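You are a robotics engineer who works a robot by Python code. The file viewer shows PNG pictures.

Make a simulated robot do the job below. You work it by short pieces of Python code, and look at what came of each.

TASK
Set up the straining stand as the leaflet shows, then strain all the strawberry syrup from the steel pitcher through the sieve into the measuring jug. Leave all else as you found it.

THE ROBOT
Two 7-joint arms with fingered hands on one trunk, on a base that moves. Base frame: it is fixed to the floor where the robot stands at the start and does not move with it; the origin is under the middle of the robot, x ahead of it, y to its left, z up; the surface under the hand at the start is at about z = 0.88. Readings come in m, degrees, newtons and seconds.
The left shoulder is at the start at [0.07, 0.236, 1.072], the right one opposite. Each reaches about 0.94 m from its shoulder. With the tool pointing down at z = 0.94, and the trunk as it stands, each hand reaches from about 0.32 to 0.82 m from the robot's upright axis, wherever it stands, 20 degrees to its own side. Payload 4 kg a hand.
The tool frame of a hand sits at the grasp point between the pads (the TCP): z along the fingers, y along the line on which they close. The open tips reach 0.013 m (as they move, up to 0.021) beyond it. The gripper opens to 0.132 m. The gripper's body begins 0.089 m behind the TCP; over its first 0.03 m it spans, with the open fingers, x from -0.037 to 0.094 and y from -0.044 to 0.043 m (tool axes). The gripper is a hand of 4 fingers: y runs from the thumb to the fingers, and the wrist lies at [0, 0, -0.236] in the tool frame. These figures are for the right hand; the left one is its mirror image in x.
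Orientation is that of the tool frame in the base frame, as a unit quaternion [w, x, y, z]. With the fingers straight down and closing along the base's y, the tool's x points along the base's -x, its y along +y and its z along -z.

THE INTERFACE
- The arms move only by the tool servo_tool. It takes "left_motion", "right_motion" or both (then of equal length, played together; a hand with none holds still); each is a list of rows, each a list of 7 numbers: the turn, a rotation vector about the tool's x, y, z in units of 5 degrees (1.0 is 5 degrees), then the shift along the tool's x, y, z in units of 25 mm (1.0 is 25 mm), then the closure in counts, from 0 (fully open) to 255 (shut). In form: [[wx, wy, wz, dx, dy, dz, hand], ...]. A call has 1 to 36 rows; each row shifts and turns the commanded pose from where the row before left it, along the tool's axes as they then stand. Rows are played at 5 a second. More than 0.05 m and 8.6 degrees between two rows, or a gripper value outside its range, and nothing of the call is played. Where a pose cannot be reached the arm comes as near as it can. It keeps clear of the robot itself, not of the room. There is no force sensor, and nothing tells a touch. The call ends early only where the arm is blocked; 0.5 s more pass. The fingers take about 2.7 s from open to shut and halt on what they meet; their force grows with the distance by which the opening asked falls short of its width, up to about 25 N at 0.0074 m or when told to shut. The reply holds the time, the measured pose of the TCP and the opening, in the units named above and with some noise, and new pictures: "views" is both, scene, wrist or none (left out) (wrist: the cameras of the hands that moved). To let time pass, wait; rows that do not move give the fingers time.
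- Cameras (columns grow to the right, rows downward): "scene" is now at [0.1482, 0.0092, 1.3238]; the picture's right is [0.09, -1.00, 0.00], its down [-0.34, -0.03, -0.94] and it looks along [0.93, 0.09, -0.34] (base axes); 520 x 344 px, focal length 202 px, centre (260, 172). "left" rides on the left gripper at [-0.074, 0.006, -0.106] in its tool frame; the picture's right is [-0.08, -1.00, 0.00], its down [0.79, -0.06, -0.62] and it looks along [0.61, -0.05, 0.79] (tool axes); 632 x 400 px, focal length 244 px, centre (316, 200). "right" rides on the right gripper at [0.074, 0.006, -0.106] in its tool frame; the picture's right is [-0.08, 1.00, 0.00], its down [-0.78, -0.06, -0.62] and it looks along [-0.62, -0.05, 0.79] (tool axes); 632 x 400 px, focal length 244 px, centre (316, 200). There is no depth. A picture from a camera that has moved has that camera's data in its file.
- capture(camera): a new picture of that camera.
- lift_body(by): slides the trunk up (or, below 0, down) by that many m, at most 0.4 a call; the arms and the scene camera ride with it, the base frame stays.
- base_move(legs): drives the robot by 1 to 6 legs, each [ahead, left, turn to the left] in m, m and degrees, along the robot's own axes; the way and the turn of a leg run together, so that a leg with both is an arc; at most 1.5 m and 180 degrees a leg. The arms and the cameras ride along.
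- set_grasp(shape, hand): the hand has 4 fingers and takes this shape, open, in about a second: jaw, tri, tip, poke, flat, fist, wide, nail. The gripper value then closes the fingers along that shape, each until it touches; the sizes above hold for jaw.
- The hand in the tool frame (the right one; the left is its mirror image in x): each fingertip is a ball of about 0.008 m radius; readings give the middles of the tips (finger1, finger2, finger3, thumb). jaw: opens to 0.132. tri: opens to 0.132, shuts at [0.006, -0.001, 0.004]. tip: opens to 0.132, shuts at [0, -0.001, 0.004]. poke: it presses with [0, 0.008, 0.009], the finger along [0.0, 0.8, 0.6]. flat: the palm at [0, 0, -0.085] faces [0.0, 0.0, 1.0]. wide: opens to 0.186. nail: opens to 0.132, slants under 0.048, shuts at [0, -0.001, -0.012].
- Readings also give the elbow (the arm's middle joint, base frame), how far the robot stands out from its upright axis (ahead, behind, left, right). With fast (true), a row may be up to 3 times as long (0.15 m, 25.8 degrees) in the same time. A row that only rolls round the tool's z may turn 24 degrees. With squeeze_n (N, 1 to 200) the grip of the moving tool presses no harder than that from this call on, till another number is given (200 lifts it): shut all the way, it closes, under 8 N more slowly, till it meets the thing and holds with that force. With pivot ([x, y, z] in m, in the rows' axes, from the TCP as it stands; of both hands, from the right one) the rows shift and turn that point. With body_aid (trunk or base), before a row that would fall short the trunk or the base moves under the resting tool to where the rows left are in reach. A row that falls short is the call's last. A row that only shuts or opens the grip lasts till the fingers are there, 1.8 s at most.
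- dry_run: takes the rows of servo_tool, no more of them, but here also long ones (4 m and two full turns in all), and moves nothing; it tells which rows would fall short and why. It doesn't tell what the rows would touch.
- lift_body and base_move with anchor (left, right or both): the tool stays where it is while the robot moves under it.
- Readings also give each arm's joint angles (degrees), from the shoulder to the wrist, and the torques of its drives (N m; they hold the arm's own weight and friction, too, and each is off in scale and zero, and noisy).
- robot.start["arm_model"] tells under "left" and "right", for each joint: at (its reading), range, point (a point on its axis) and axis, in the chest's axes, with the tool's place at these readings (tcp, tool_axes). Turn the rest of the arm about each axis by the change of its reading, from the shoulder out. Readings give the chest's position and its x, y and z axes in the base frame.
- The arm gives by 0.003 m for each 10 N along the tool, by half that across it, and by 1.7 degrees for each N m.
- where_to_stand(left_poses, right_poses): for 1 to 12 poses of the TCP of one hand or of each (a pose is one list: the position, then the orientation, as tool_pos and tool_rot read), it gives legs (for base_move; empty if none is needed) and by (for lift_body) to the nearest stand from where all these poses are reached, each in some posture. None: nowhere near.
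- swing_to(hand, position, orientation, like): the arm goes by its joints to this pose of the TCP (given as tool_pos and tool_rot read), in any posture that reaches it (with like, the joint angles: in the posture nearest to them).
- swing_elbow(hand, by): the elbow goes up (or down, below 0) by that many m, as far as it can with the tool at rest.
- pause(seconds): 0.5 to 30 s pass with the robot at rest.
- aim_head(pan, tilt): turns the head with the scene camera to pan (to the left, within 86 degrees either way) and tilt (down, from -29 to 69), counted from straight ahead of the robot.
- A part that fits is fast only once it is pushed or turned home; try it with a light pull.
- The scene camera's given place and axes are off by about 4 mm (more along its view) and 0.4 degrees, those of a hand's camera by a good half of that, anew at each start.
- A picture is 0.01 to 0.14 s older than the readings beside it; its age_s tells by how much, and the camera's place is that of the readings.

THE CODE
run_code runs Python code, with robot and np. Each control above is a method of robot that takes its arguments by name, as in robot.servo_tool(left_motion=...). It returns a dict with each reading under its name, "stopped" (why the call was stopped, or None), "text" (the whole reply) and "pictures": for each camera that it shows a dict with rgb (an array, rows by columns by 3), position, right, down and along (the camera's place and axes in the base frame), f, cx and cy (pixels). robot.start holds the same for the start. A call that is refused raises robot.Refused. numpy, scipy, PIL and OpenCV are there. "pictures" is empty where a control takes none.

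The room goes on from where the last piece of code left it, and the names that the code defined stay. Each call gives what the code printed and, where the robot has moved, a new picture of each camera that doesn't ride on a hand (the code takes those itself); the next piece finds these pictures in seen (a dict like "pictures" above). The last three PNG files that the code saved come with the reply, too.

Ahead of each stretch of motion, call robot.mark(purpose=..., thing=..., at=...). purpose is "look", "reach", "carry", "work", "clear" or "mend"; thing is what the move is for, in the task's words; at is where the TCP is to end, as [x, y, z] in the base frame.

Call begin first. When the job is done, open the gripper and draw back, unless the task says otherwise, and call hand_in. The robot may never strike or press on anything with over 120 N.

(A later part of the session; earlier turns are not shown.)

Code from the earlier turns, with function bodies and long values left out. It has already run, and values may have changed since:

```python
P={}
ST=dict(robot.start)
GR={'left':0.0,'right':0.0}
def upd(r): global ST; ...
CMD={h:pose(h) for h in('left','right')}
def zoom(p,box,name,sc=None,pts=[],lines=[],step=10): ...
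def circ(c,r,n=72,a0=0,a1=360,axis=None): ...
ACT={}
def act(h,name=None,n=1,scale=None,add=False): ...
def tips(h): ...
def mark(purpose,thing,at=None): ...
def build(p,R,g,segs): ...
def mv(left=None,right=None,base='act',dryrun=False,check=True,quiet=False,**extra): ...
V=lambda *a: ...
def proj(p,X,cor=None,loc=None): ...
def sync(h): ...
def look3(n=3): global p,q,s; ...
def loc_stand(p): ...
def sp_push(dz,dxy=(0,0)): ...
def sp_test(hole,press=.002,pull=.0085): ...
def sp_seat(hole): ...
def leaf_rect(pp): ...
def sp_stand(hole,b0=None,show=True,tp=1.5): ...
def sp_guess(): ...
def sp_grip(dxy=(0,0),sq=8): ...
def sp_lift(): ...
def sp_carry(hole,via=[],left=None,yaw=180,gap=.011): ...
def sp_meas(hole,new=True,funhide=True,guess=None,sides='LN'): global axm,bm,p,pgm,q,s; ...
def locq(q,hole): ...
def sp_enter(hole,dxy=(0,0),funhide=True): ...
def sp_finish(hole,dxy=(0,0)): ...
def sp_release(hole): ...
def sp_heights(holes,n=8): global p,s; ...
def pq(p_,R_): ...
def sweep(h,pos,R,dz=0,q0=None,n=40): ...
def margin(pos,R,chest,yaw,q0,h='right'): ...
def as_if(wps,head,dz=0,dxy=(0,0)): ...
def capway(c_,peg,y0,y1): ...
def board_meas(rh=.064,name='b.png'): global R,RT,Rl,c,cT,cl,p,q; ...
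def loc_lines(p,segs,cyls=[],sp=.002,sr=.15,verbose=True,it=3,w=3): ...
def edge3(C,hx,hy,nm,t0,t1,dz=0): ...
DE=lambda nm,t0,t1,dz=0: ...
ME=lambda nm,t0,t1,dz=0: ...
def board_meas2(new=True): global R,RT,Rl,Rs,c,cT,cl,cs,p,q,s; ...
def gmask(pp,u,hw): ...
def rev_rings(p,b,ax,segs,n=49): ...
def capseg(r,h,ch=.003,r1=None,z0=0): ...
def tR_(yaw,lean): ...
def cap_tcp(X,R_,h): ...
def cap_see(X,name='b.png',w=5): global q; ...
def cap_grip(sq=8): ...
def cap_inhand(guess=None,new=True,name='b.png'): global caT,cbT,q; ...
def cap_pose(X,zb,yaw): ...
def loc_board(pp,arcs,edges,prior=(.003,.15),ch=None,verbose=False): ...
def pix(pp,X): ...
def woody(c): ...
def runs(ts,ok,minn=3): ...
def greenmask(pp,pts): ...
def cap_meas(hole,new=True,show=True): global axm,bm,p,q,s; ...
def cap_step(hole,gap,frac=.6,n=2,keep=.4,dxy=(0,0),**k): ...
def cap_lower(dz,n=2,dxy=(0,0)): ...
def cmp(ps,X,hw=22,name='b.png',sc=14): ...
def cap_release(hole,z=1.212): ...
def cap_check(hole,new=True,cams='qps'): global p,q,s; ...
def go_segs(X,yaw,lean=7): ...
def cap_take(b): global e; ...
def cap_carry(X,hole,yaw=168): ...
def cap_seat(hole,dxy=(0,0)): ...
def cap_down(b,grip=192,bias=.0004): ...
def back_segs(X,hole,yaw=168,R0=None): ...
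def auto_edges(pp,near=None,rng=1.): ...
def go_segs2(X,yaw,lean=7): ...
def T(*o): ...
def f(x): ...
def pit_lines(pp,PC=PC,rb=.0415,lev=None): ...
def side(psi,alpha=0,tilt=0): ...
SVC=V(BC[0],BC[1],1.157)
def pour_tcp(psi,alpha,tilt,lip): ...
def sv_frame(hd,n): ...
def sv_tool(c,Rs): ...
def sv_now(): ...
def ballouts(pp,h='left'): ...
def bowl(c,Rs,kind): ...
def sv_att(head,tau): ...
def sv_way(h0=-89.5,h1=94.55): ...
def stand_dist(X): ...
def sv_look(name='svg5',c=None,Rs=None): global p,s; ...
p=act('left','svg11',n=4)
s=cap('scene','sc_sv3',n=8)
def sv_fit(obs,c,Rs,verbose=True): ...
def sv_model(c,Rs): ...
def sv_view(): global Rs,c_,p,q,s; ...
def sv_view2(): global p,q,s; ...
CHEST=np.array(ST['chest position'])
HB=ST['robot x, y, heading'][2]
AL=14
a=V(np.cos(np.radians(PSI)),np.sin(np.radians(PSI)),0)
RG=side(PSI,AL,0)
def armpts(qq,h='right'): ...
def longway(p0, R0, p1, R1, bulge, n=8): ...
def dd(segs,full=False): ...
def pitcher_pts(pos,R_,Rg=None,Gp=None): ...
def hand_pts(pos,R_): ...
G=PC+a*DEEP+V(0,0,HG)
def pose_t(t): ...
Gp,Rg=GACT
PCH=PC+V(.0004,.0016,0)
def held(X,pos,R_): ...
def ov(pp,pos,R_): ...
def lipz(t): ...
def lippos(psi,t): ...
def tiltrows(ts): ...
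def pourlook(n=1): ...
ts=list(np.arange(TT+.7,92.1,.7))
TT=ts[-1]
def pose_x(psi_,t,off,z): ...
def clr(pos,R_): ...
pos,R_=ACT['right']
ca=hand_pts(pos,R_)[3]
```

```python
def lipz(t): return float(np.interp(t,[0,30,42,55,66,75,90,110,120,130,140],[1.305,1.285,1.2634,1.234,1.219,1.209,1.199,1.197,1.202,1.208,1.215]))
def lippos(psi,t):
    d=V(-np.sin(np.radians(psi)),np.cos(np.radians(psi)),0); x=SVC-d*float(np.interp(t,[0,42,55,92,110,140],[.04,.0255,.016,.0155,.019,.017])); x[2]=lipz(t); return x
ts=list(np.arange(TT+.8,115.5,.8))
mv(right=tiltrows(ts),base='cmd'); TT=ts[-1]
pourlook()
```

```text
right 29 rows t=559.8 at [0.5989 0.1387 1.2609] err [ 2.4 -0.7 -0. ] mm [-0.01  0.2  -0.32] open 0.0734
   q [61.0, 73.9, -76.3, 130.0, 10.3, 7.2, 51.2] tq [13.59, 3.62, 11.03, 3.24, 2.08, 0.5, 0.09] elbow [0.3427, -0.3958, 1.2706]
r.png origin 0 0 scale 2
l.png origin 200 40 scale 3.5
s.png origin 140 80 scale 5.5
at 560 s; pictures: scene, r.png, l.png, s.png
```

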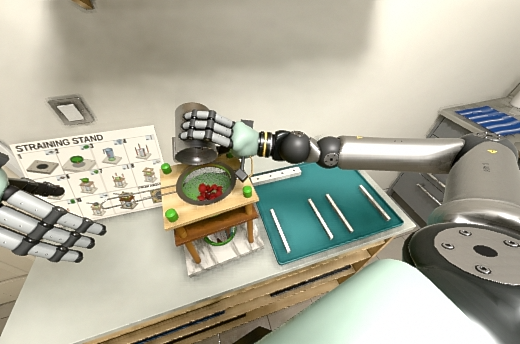

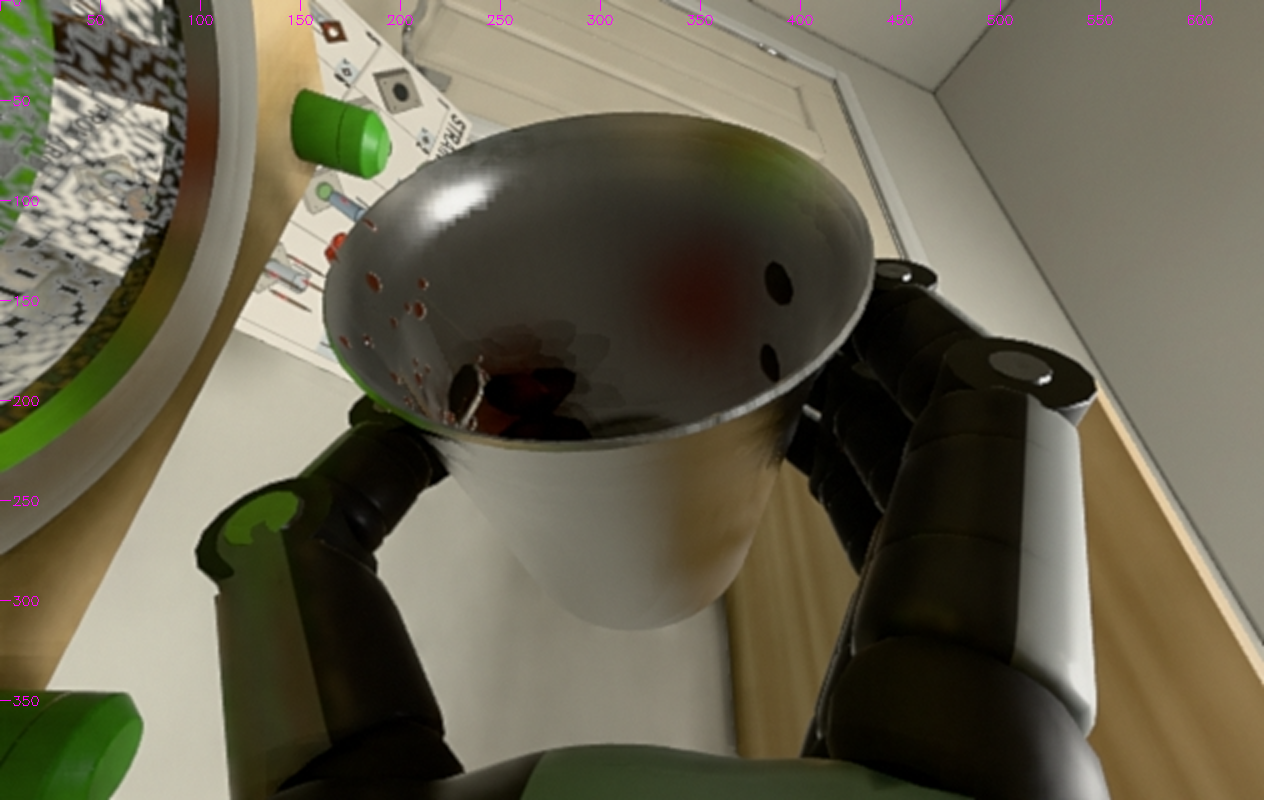

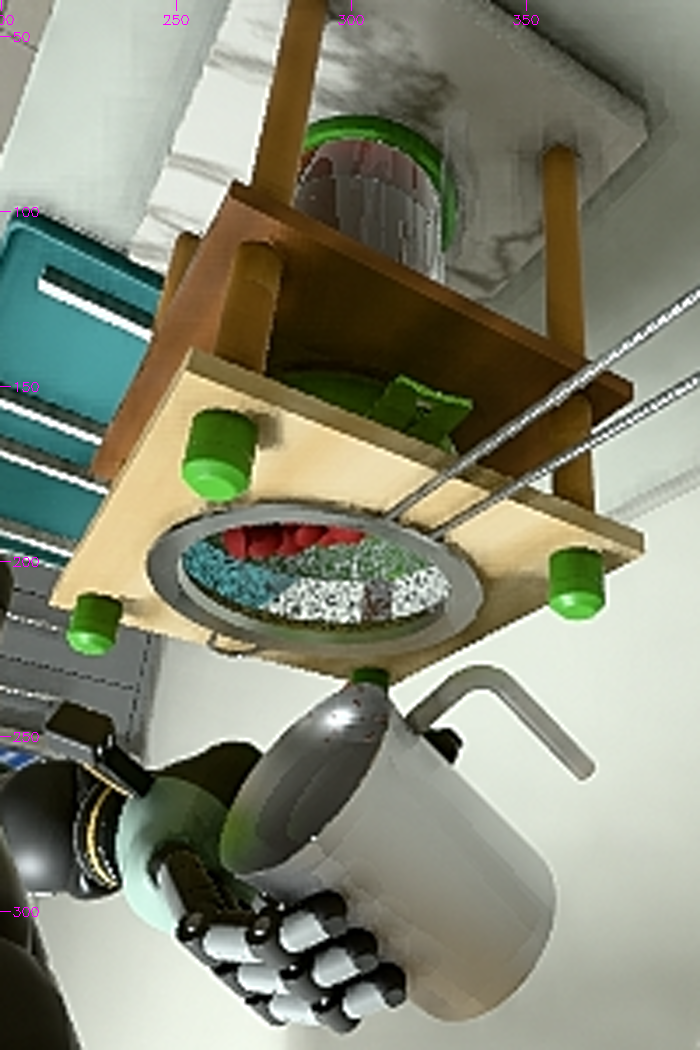

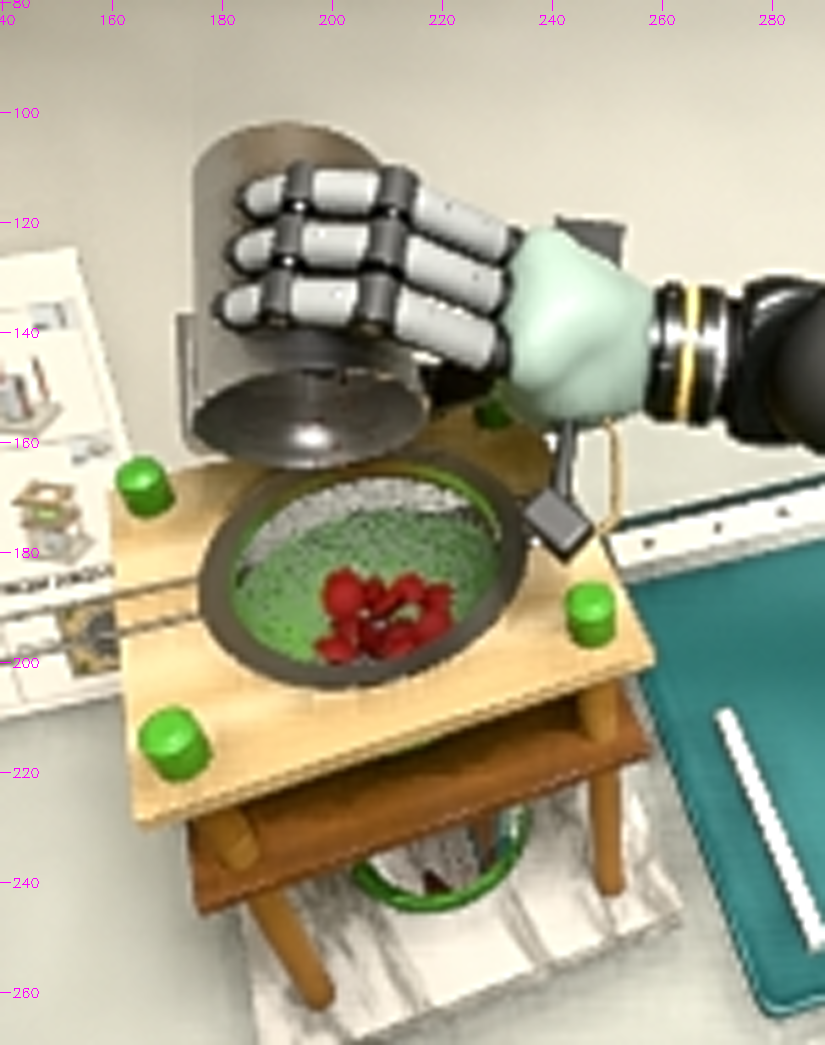

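```python
ts=list(np.arange(TT+.9,130.5,.9))
mv(right=tiltrows(ts),base='cmd'); TT=ts[-1]
pourlook(2)
```

```text
right 17 rows t=563.9 at [0.5799 0.1417 1.2739] err [ 1.5  0.4 -0.6] mm [ 0.22 -0.29 -0.38] open 0.0734
   q [59.7, 74.3, -76.2, 131.8, 13.6, 8.8, 35.2] tq [13.38, 3.59, 10.74, 3.03, 2.02, 0.45, 0.08] elbow [0.3435, -0.3981, 1.2684]
r.png origin 0 0 scale 2
l.png origin 200 40 scale 3.5
s.png origin 140 80 scale 5.5
at 566 s; pictures: scene, r.png, l.png, s.png
```

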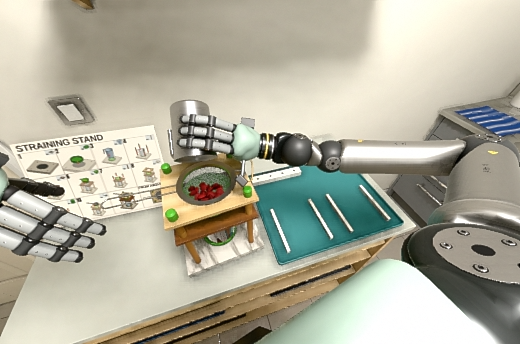

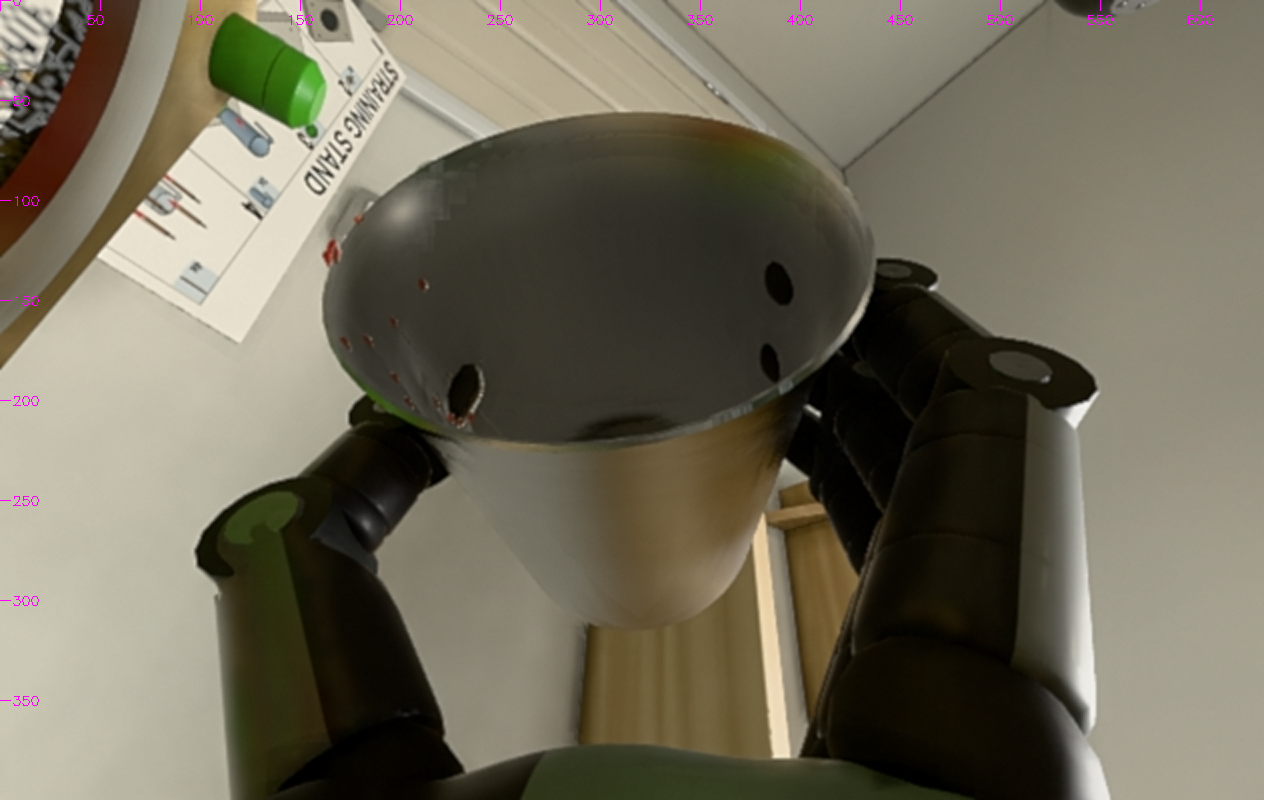

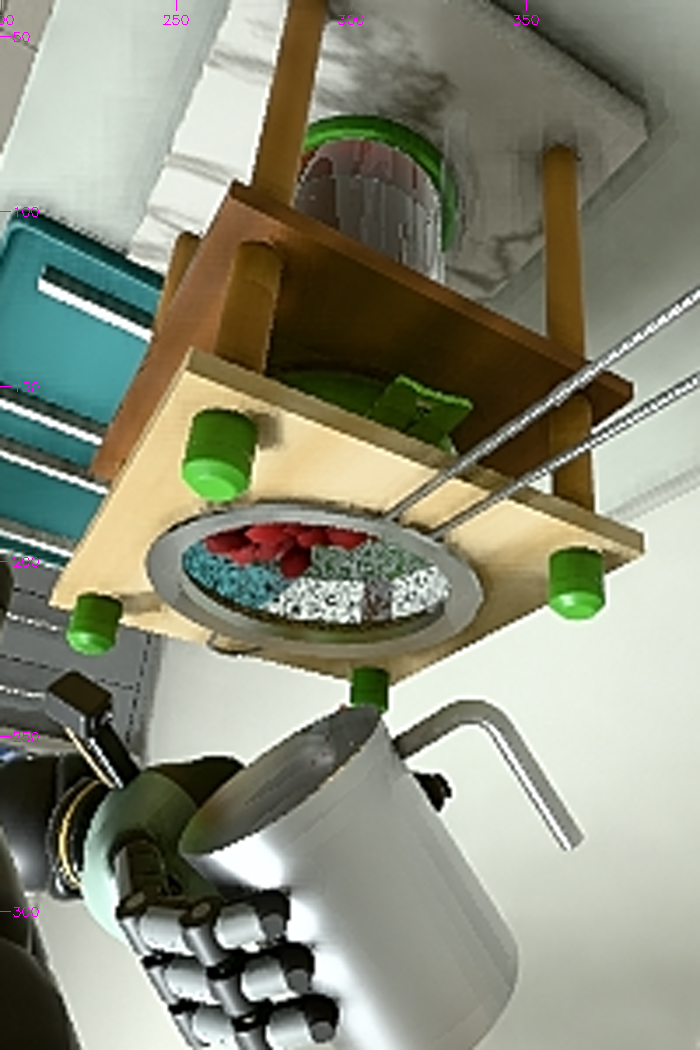

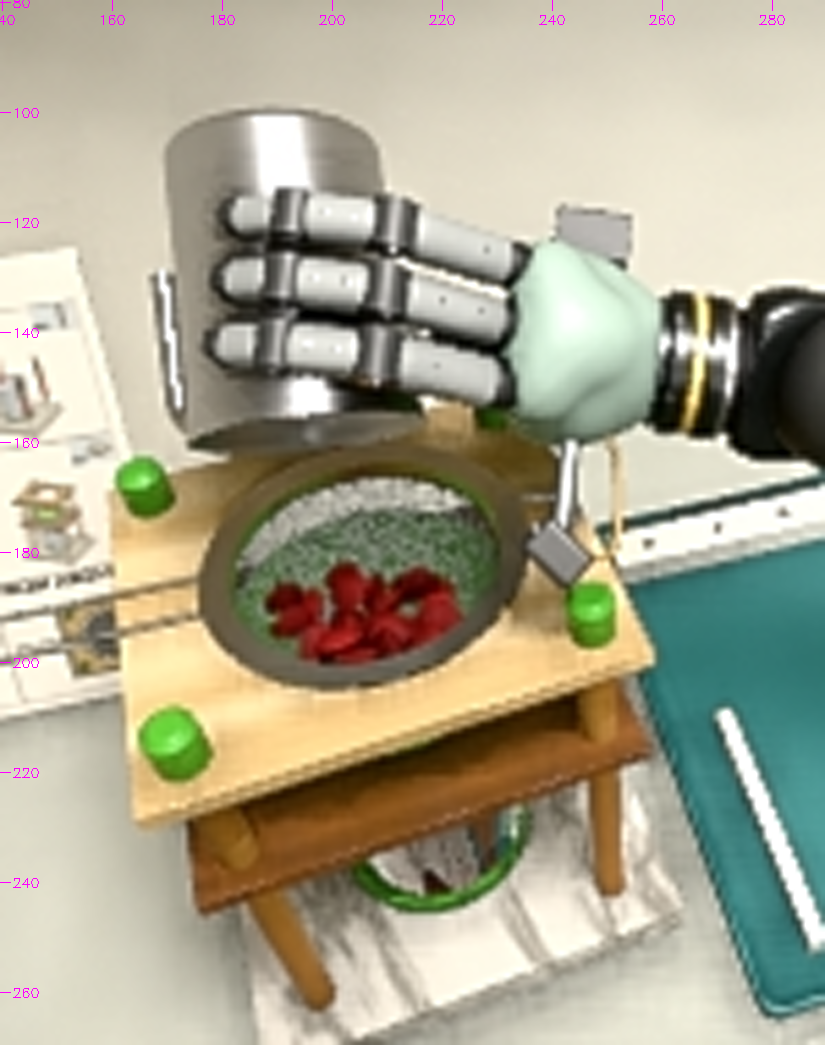

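```python
upd(robot.pause(seconds=5))
q=act('right','drip_r',n=2); zoom(q,(140,40,460,240),'r0.png',4,step=50)
mark('work','strawberry syrup',pose_t(52)[0])
mv(right=[([(pose_t(t)[0]+V(0,0,dz),pose_t(t)[1]) for t,dz in((120,.002),(105,.006),(90,.008),(75,.010),(62,.012),(52,.012))],dict(w=5))],base='cmd'); TT=52
look3(); P['empty_s']=s
zoom(s,(140,80,290,270),'s.png',6,step=20); zoom(q,(0,0,632,400),'r.png',2,step=50)
```

```text
r0.png origin 140 40 scale 4
right 18 rows t=574.8 at [0.6382 0.1351 1.2568] err [ 2.1 -0.2 -0.4] mm [-0.01 -0.09 -0.13] open 0.0735
   q [70.0, 71.1, -69.1, 122.9, -14.5, 10.3, 120.9] tq [16.08, 2.17, 11.62, 0.97, 1.95, 0.07, 0.05] elbow [0.3646, -0.3847, 1.2849]
s.png origin 140 80 scale 6
r.png origin 0 0 scale 2
at 575 s; pictures: scene, r0.png, s.png, r.png
```

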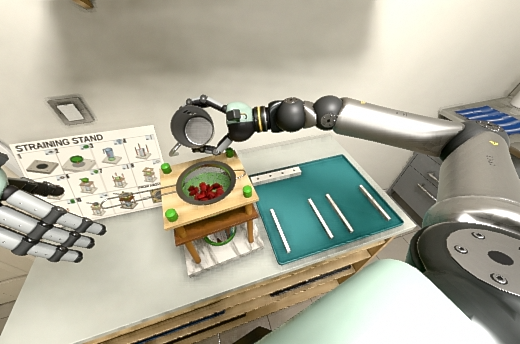

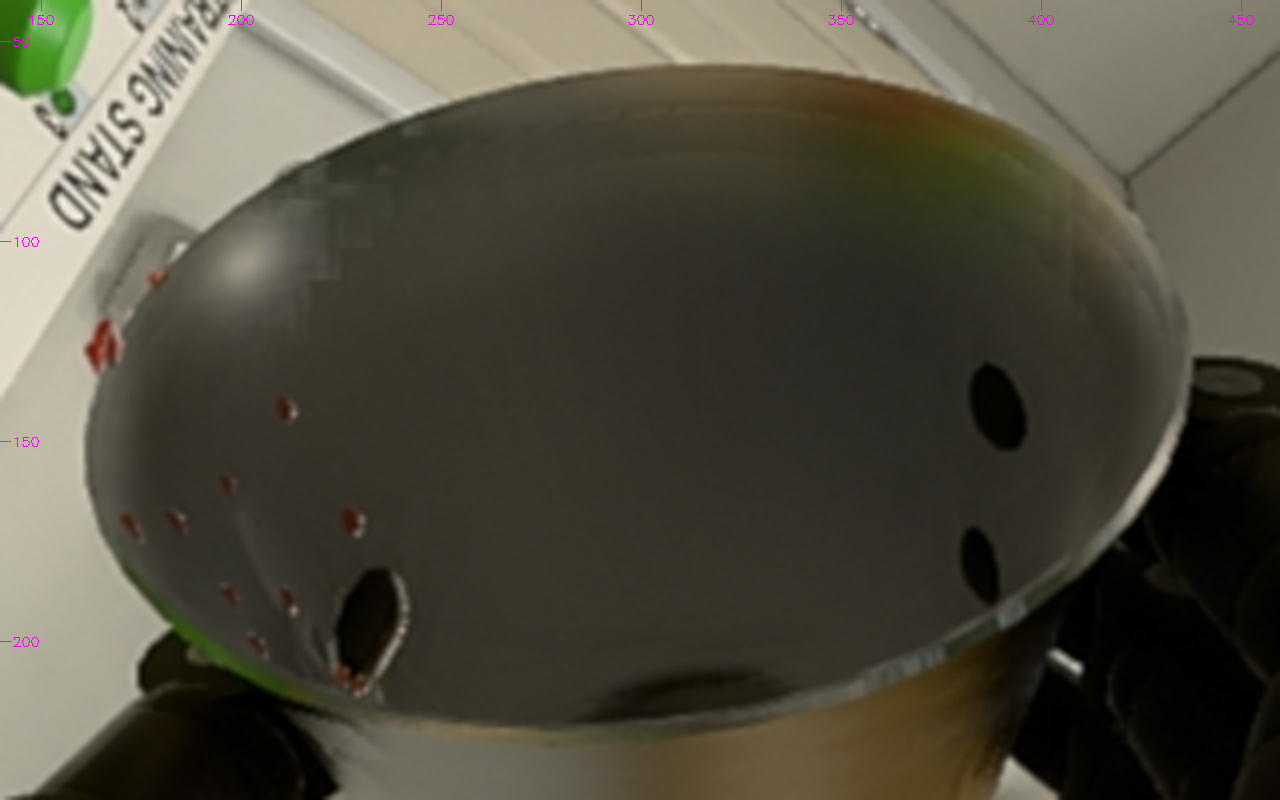

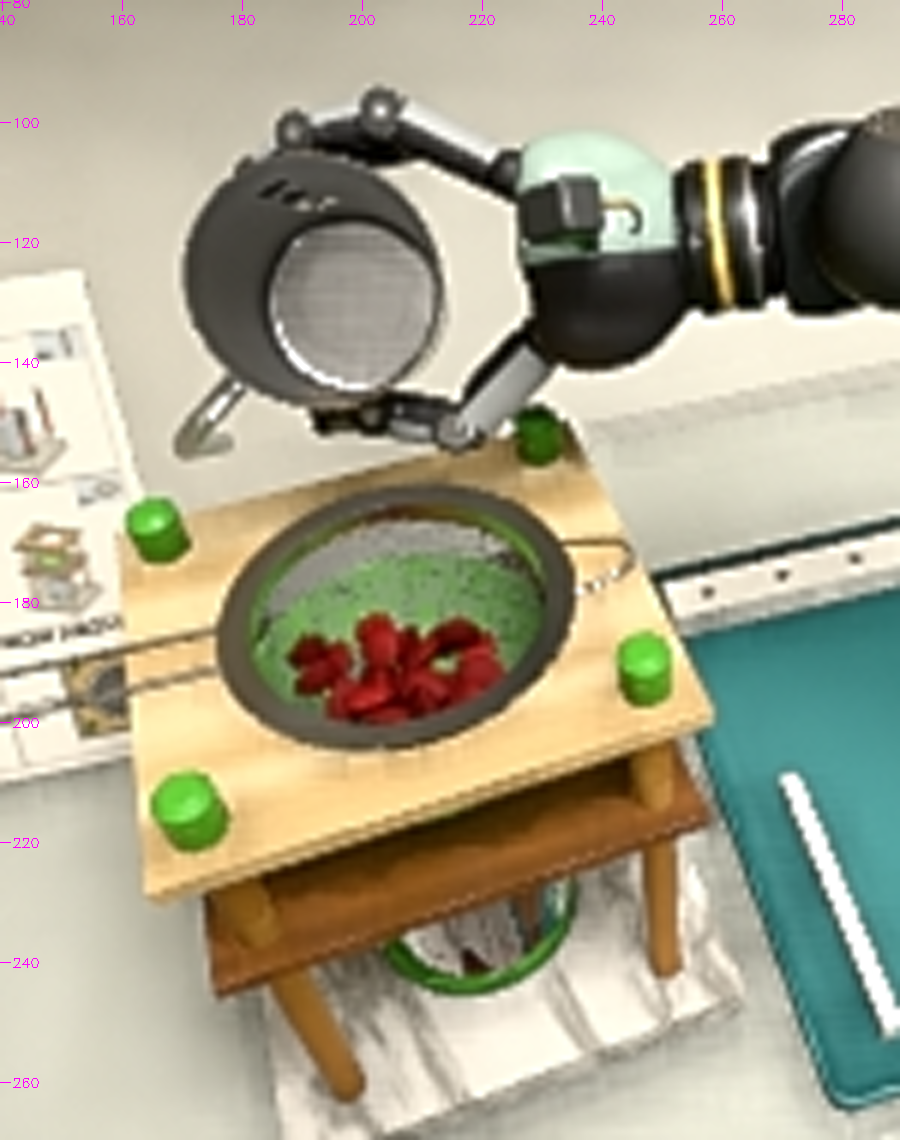

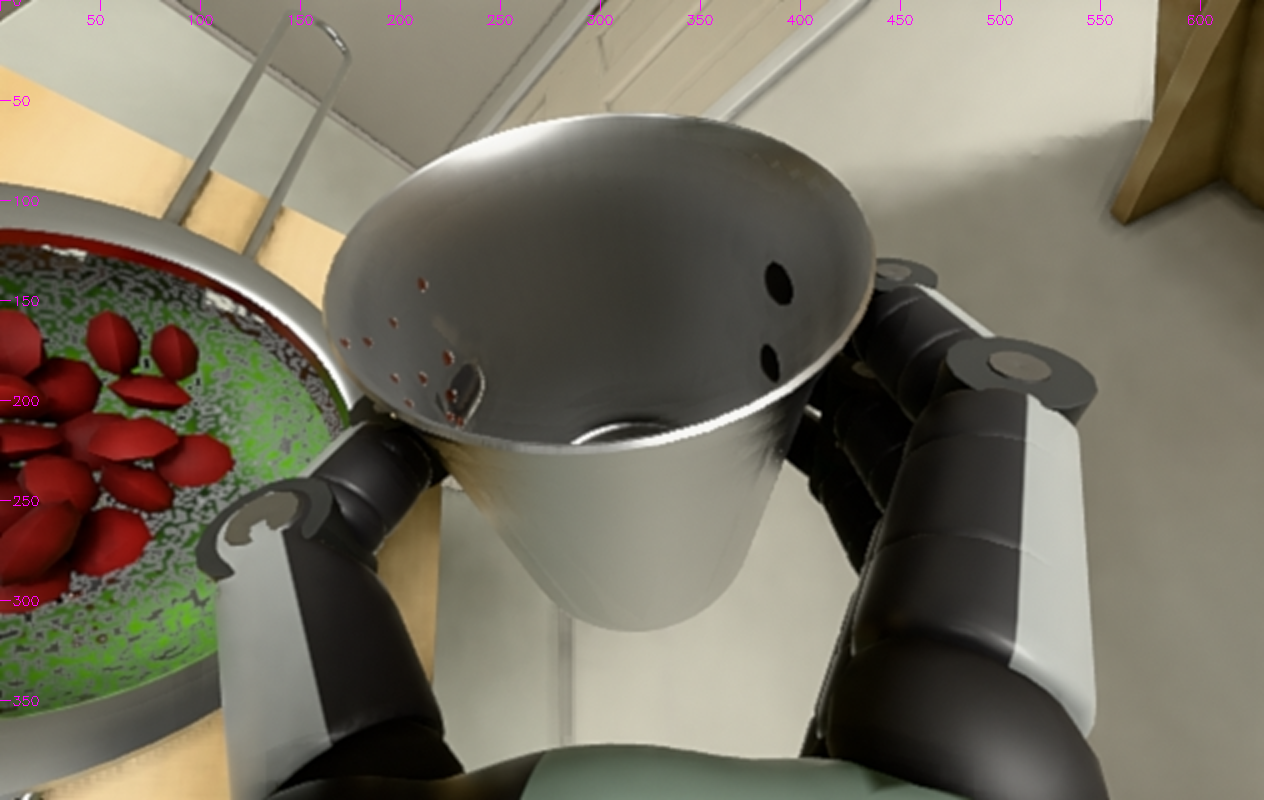

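```python
back=[([(V(.70,.095,1.275),side(79,AL,33)),(V(.785,-.005,1.215),side(66,AL,13)),(V(.84,-.072,1.07),side(53,AL,1)),(G+V(0,0,.012),RG)],dict(v=.028,w=4.5,rad=.05))]
ps=build(*CMD['right'],255,back); print(len(ps),np.min([clr(p_,R_) for p_,R_,g in ps],0))
assert np.min([clr(p_,R_) for p_,R_,g in ps])>20
mark('carry','steel pitcher',G)
mv(right=back,base='cmd')
look3(); zoom(q,(100,30,532,350),'r.png',3,lines=pit_lines(q,PCH)+[proj(q,held(circ(PCH+[0,0,z],r,73),*ACT['right'])) for z,r in((0,.040),(.114,.0446))],step=50); zoom(s,(200,100,340,200),'s.png',8,step=20)
```

```text
22 [ 35  34  40 116  33 131]
right 22 rows t=580.2 at [ 0.8486 -0.0777  0.9623] err [ 1.1 -0.3  2.3] mm [-0.1   0.02 -0.  ] open 0.0728
   q [46.6, 55.8, -70.2, 65.4, -0.1, 31.8, 154.2] tq [20.06, 7.01, 10.43, 2.46, 1.61, 0.61, 0.06] elbow [0.386, -0.3311, 1.1815]
r.png origin 100 30 scale 3
s.png origin 200 100 scale 8
at 580 s; pictures: scene, r.png, s.png
```

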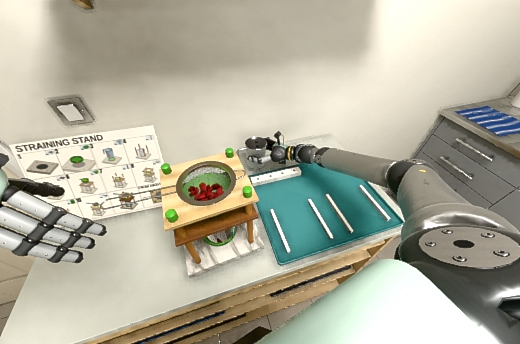

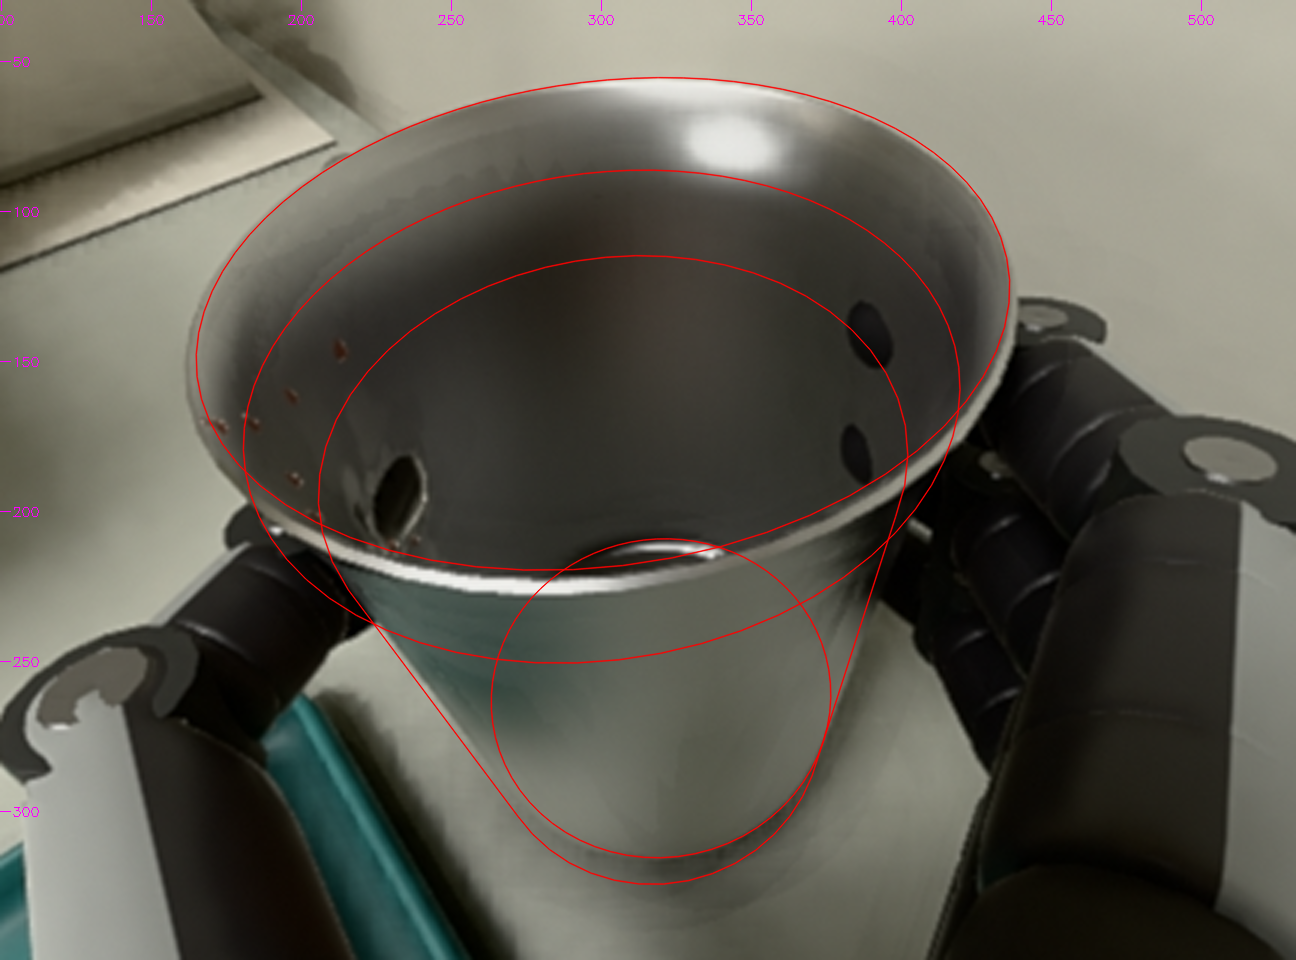

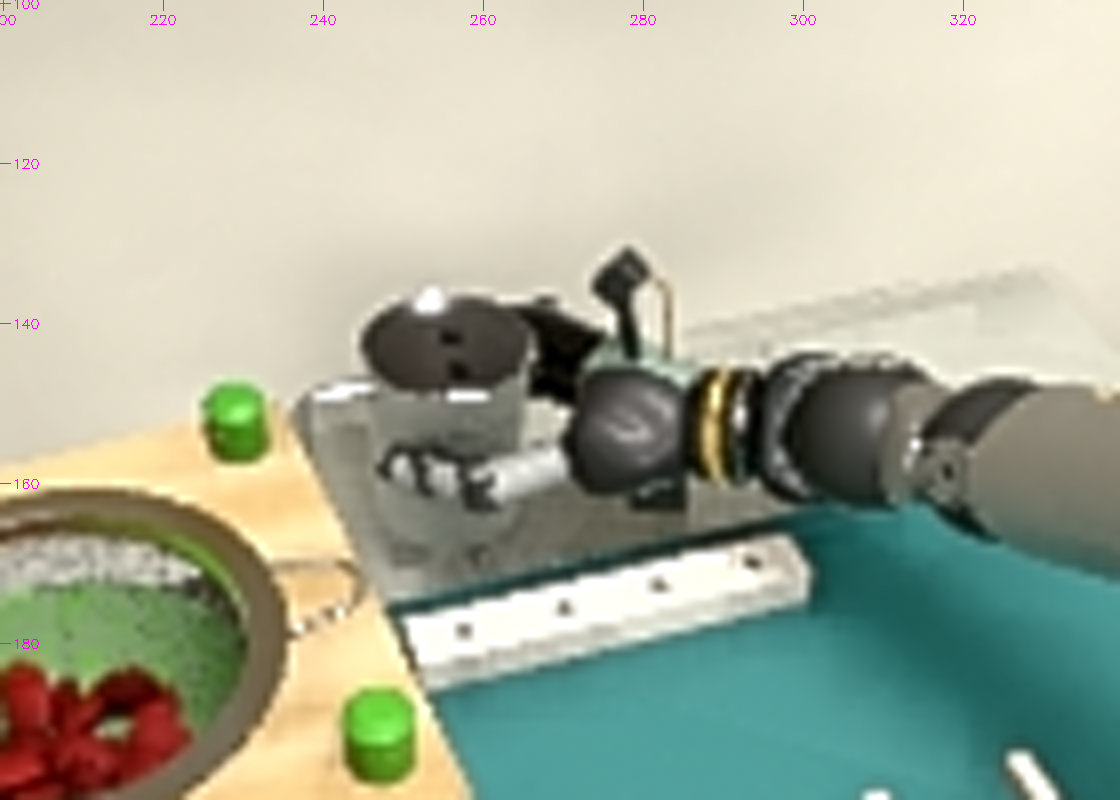

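```python
tgt=CMD['right'][0]+(V(*Gp)+V(0,0,-.0005)-ACT['right'][0])
mv(right=[([(tgt,RG)],dict(v=.004))],base='cmd')
print(ACT['right'][0]-Gp)
assert abs(ACT['right'][0][2]-Gp[2])<.003
mark('clear','steel pitcher',G-a*.17+V(0,0,.10))
mv(right=[30],base='cmd'); tips('right')
look3(); zoom(q,(100,30,532,350),'r.png',3,lines=pit_lines(q,PCH),step=50)
```

```text
right 6 rows t=581.7 at [ 0.8487 -0.0764  0.9477] err [3.1 0.6 2. ] mm [ 0.02 -0.35  0.03] open 0.0728
   q [45.5, 54.3, -70.0, 62.9, 0.7, 33.0, 153.3] tq [17.4, 6.61, 8.23, 1.48, 1.02, 0.41, 0.09] elbow [0.3905, -0.3264, 1.1731]
[ 0.0021  0.0009 -0.0008]
right 1 rows t=583.6 at [ 0.8488 -0.077   0.9458] err [ 3.2 -0.   0. ] mm [ 0.01 -0.06  0.05] open 0.1168
   q [45.4, 54.2, -70.0, 62.9, 0.6, 33.0, 153.4] tq [18.76, 6.77, 9.16, 2.19, 1.3, 0.47, 0.03] elbow [0.3905, -0.3264, 1.1731]
right jaw open 0.1168 [[0.022, 0.0663, 0.0057], [0.0004, 0.0659, 0.006], [-0.0227, 0.0663, 0.0062], [0.001, -0.0676, 0.004]]
r.png origin 100 30 scale 3
at 584 s; pictures: scene, r.png
```

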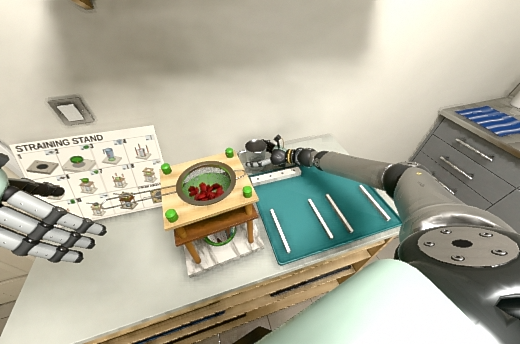

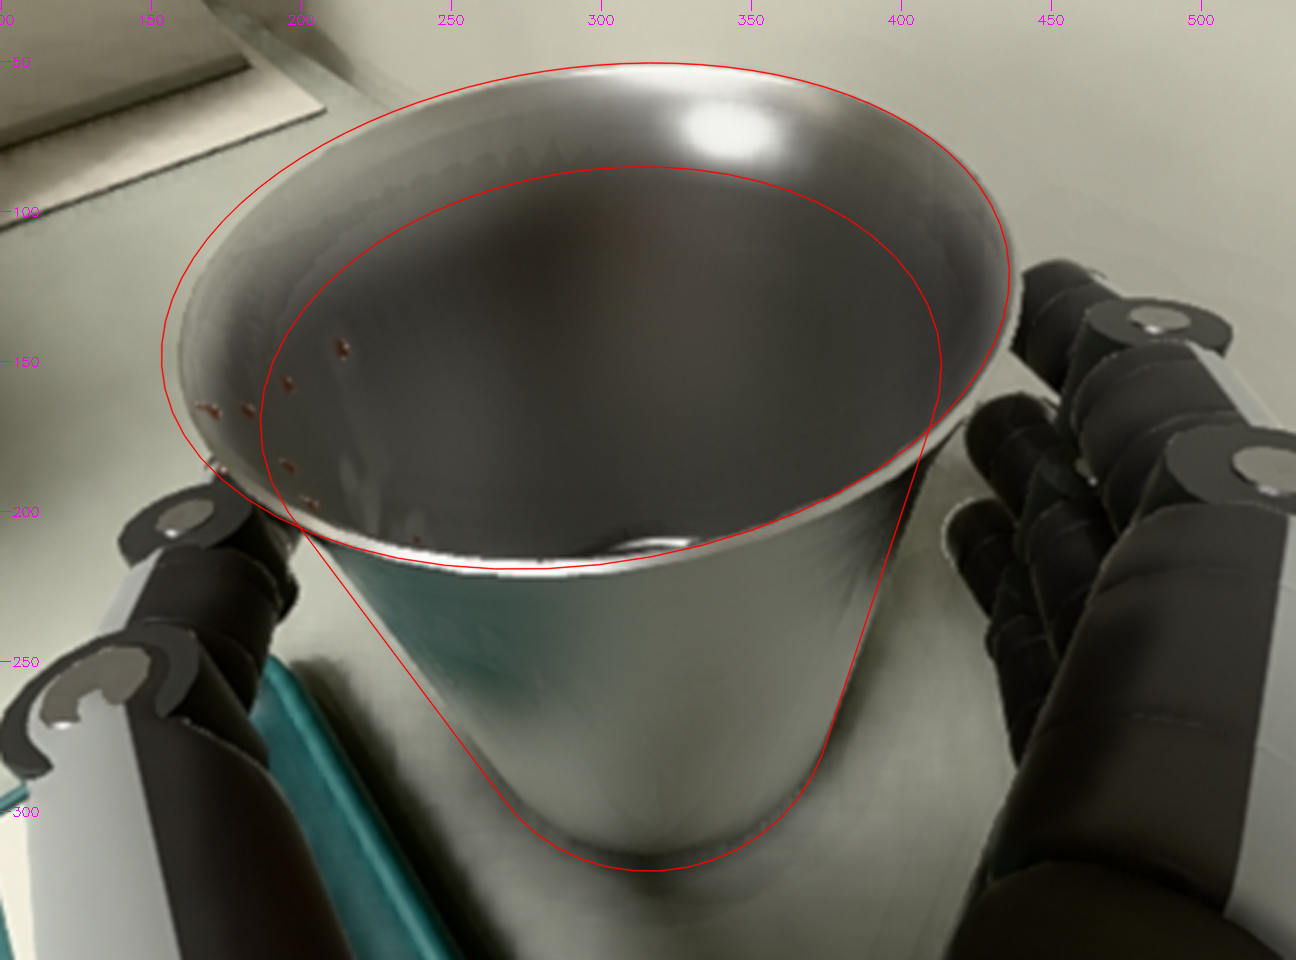

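```python
END=V(.64,-.27,1.07)
mark('clear','steel pitcher',END)
act('left');CMD['left']=ACT['left'];sync('left')
pl,Rl=CMD['left']
rs=[([(CMD['right'][0]-RG[:,2]*.085+V(0,0,.004),RG,10),(END,side(72,14,8),0)],dict(v=.028,w=4))]
n=len(build(*CMD['right'],GR['right'],rs))
mv(right=rs,left=[([(pl+V(-.06,.06,.035),Rl,0)],dict(n=n))],base='cmd')
upd(robot.pause(seconds=6))
look3(4); P['fin_r']=q;P['fin_l']=p;P['fin_s']=s
zoom(q,(0,0,632,400),'r.png',2.6,step=50); zoom(p,(0,0,632,400),'l.png',2.6,step=50); zoom(s,(60,100,420,300),'s.png',4.5,step=50)
```

```text
left 13 rows t=587.2 at [0.3954 0.4049 1.2897] err [ 0.5 -0.3  0.1] mm [ 0.03 -0.11 -0.05] open 0.1321
   q [151.9, 67.1, -108.1, 129.4, -77.9, 45.9, 4.9] tq [8.68, -10.83, 6.82, -5.0, 0.58, 0.03, 0.36] elbow [0.112, 0.6828, 1.464]
right 13 rows t=587.2 at [ 0.6434 -0.2698  1.0701] err [3.4 0.2 0.1] mm [ 0.2  -0.19  0.04] open 0.1312
   q [31.4, 91.2, -68.0, 78.8, 18.0, 68.5, 157.6] tq [8.95, 12.07, 9.31, -2.12, 1.08, 0.22, 0.07] elbow [0.2593, -0.4346, 1.309]
r.png origin 0 0 scale 2.6
l.png origin 0 0 scale 2.6
s.png origin 60 100 scale 4.5
at 593 s; pictures: scene, r.png, l.png, s.png
```

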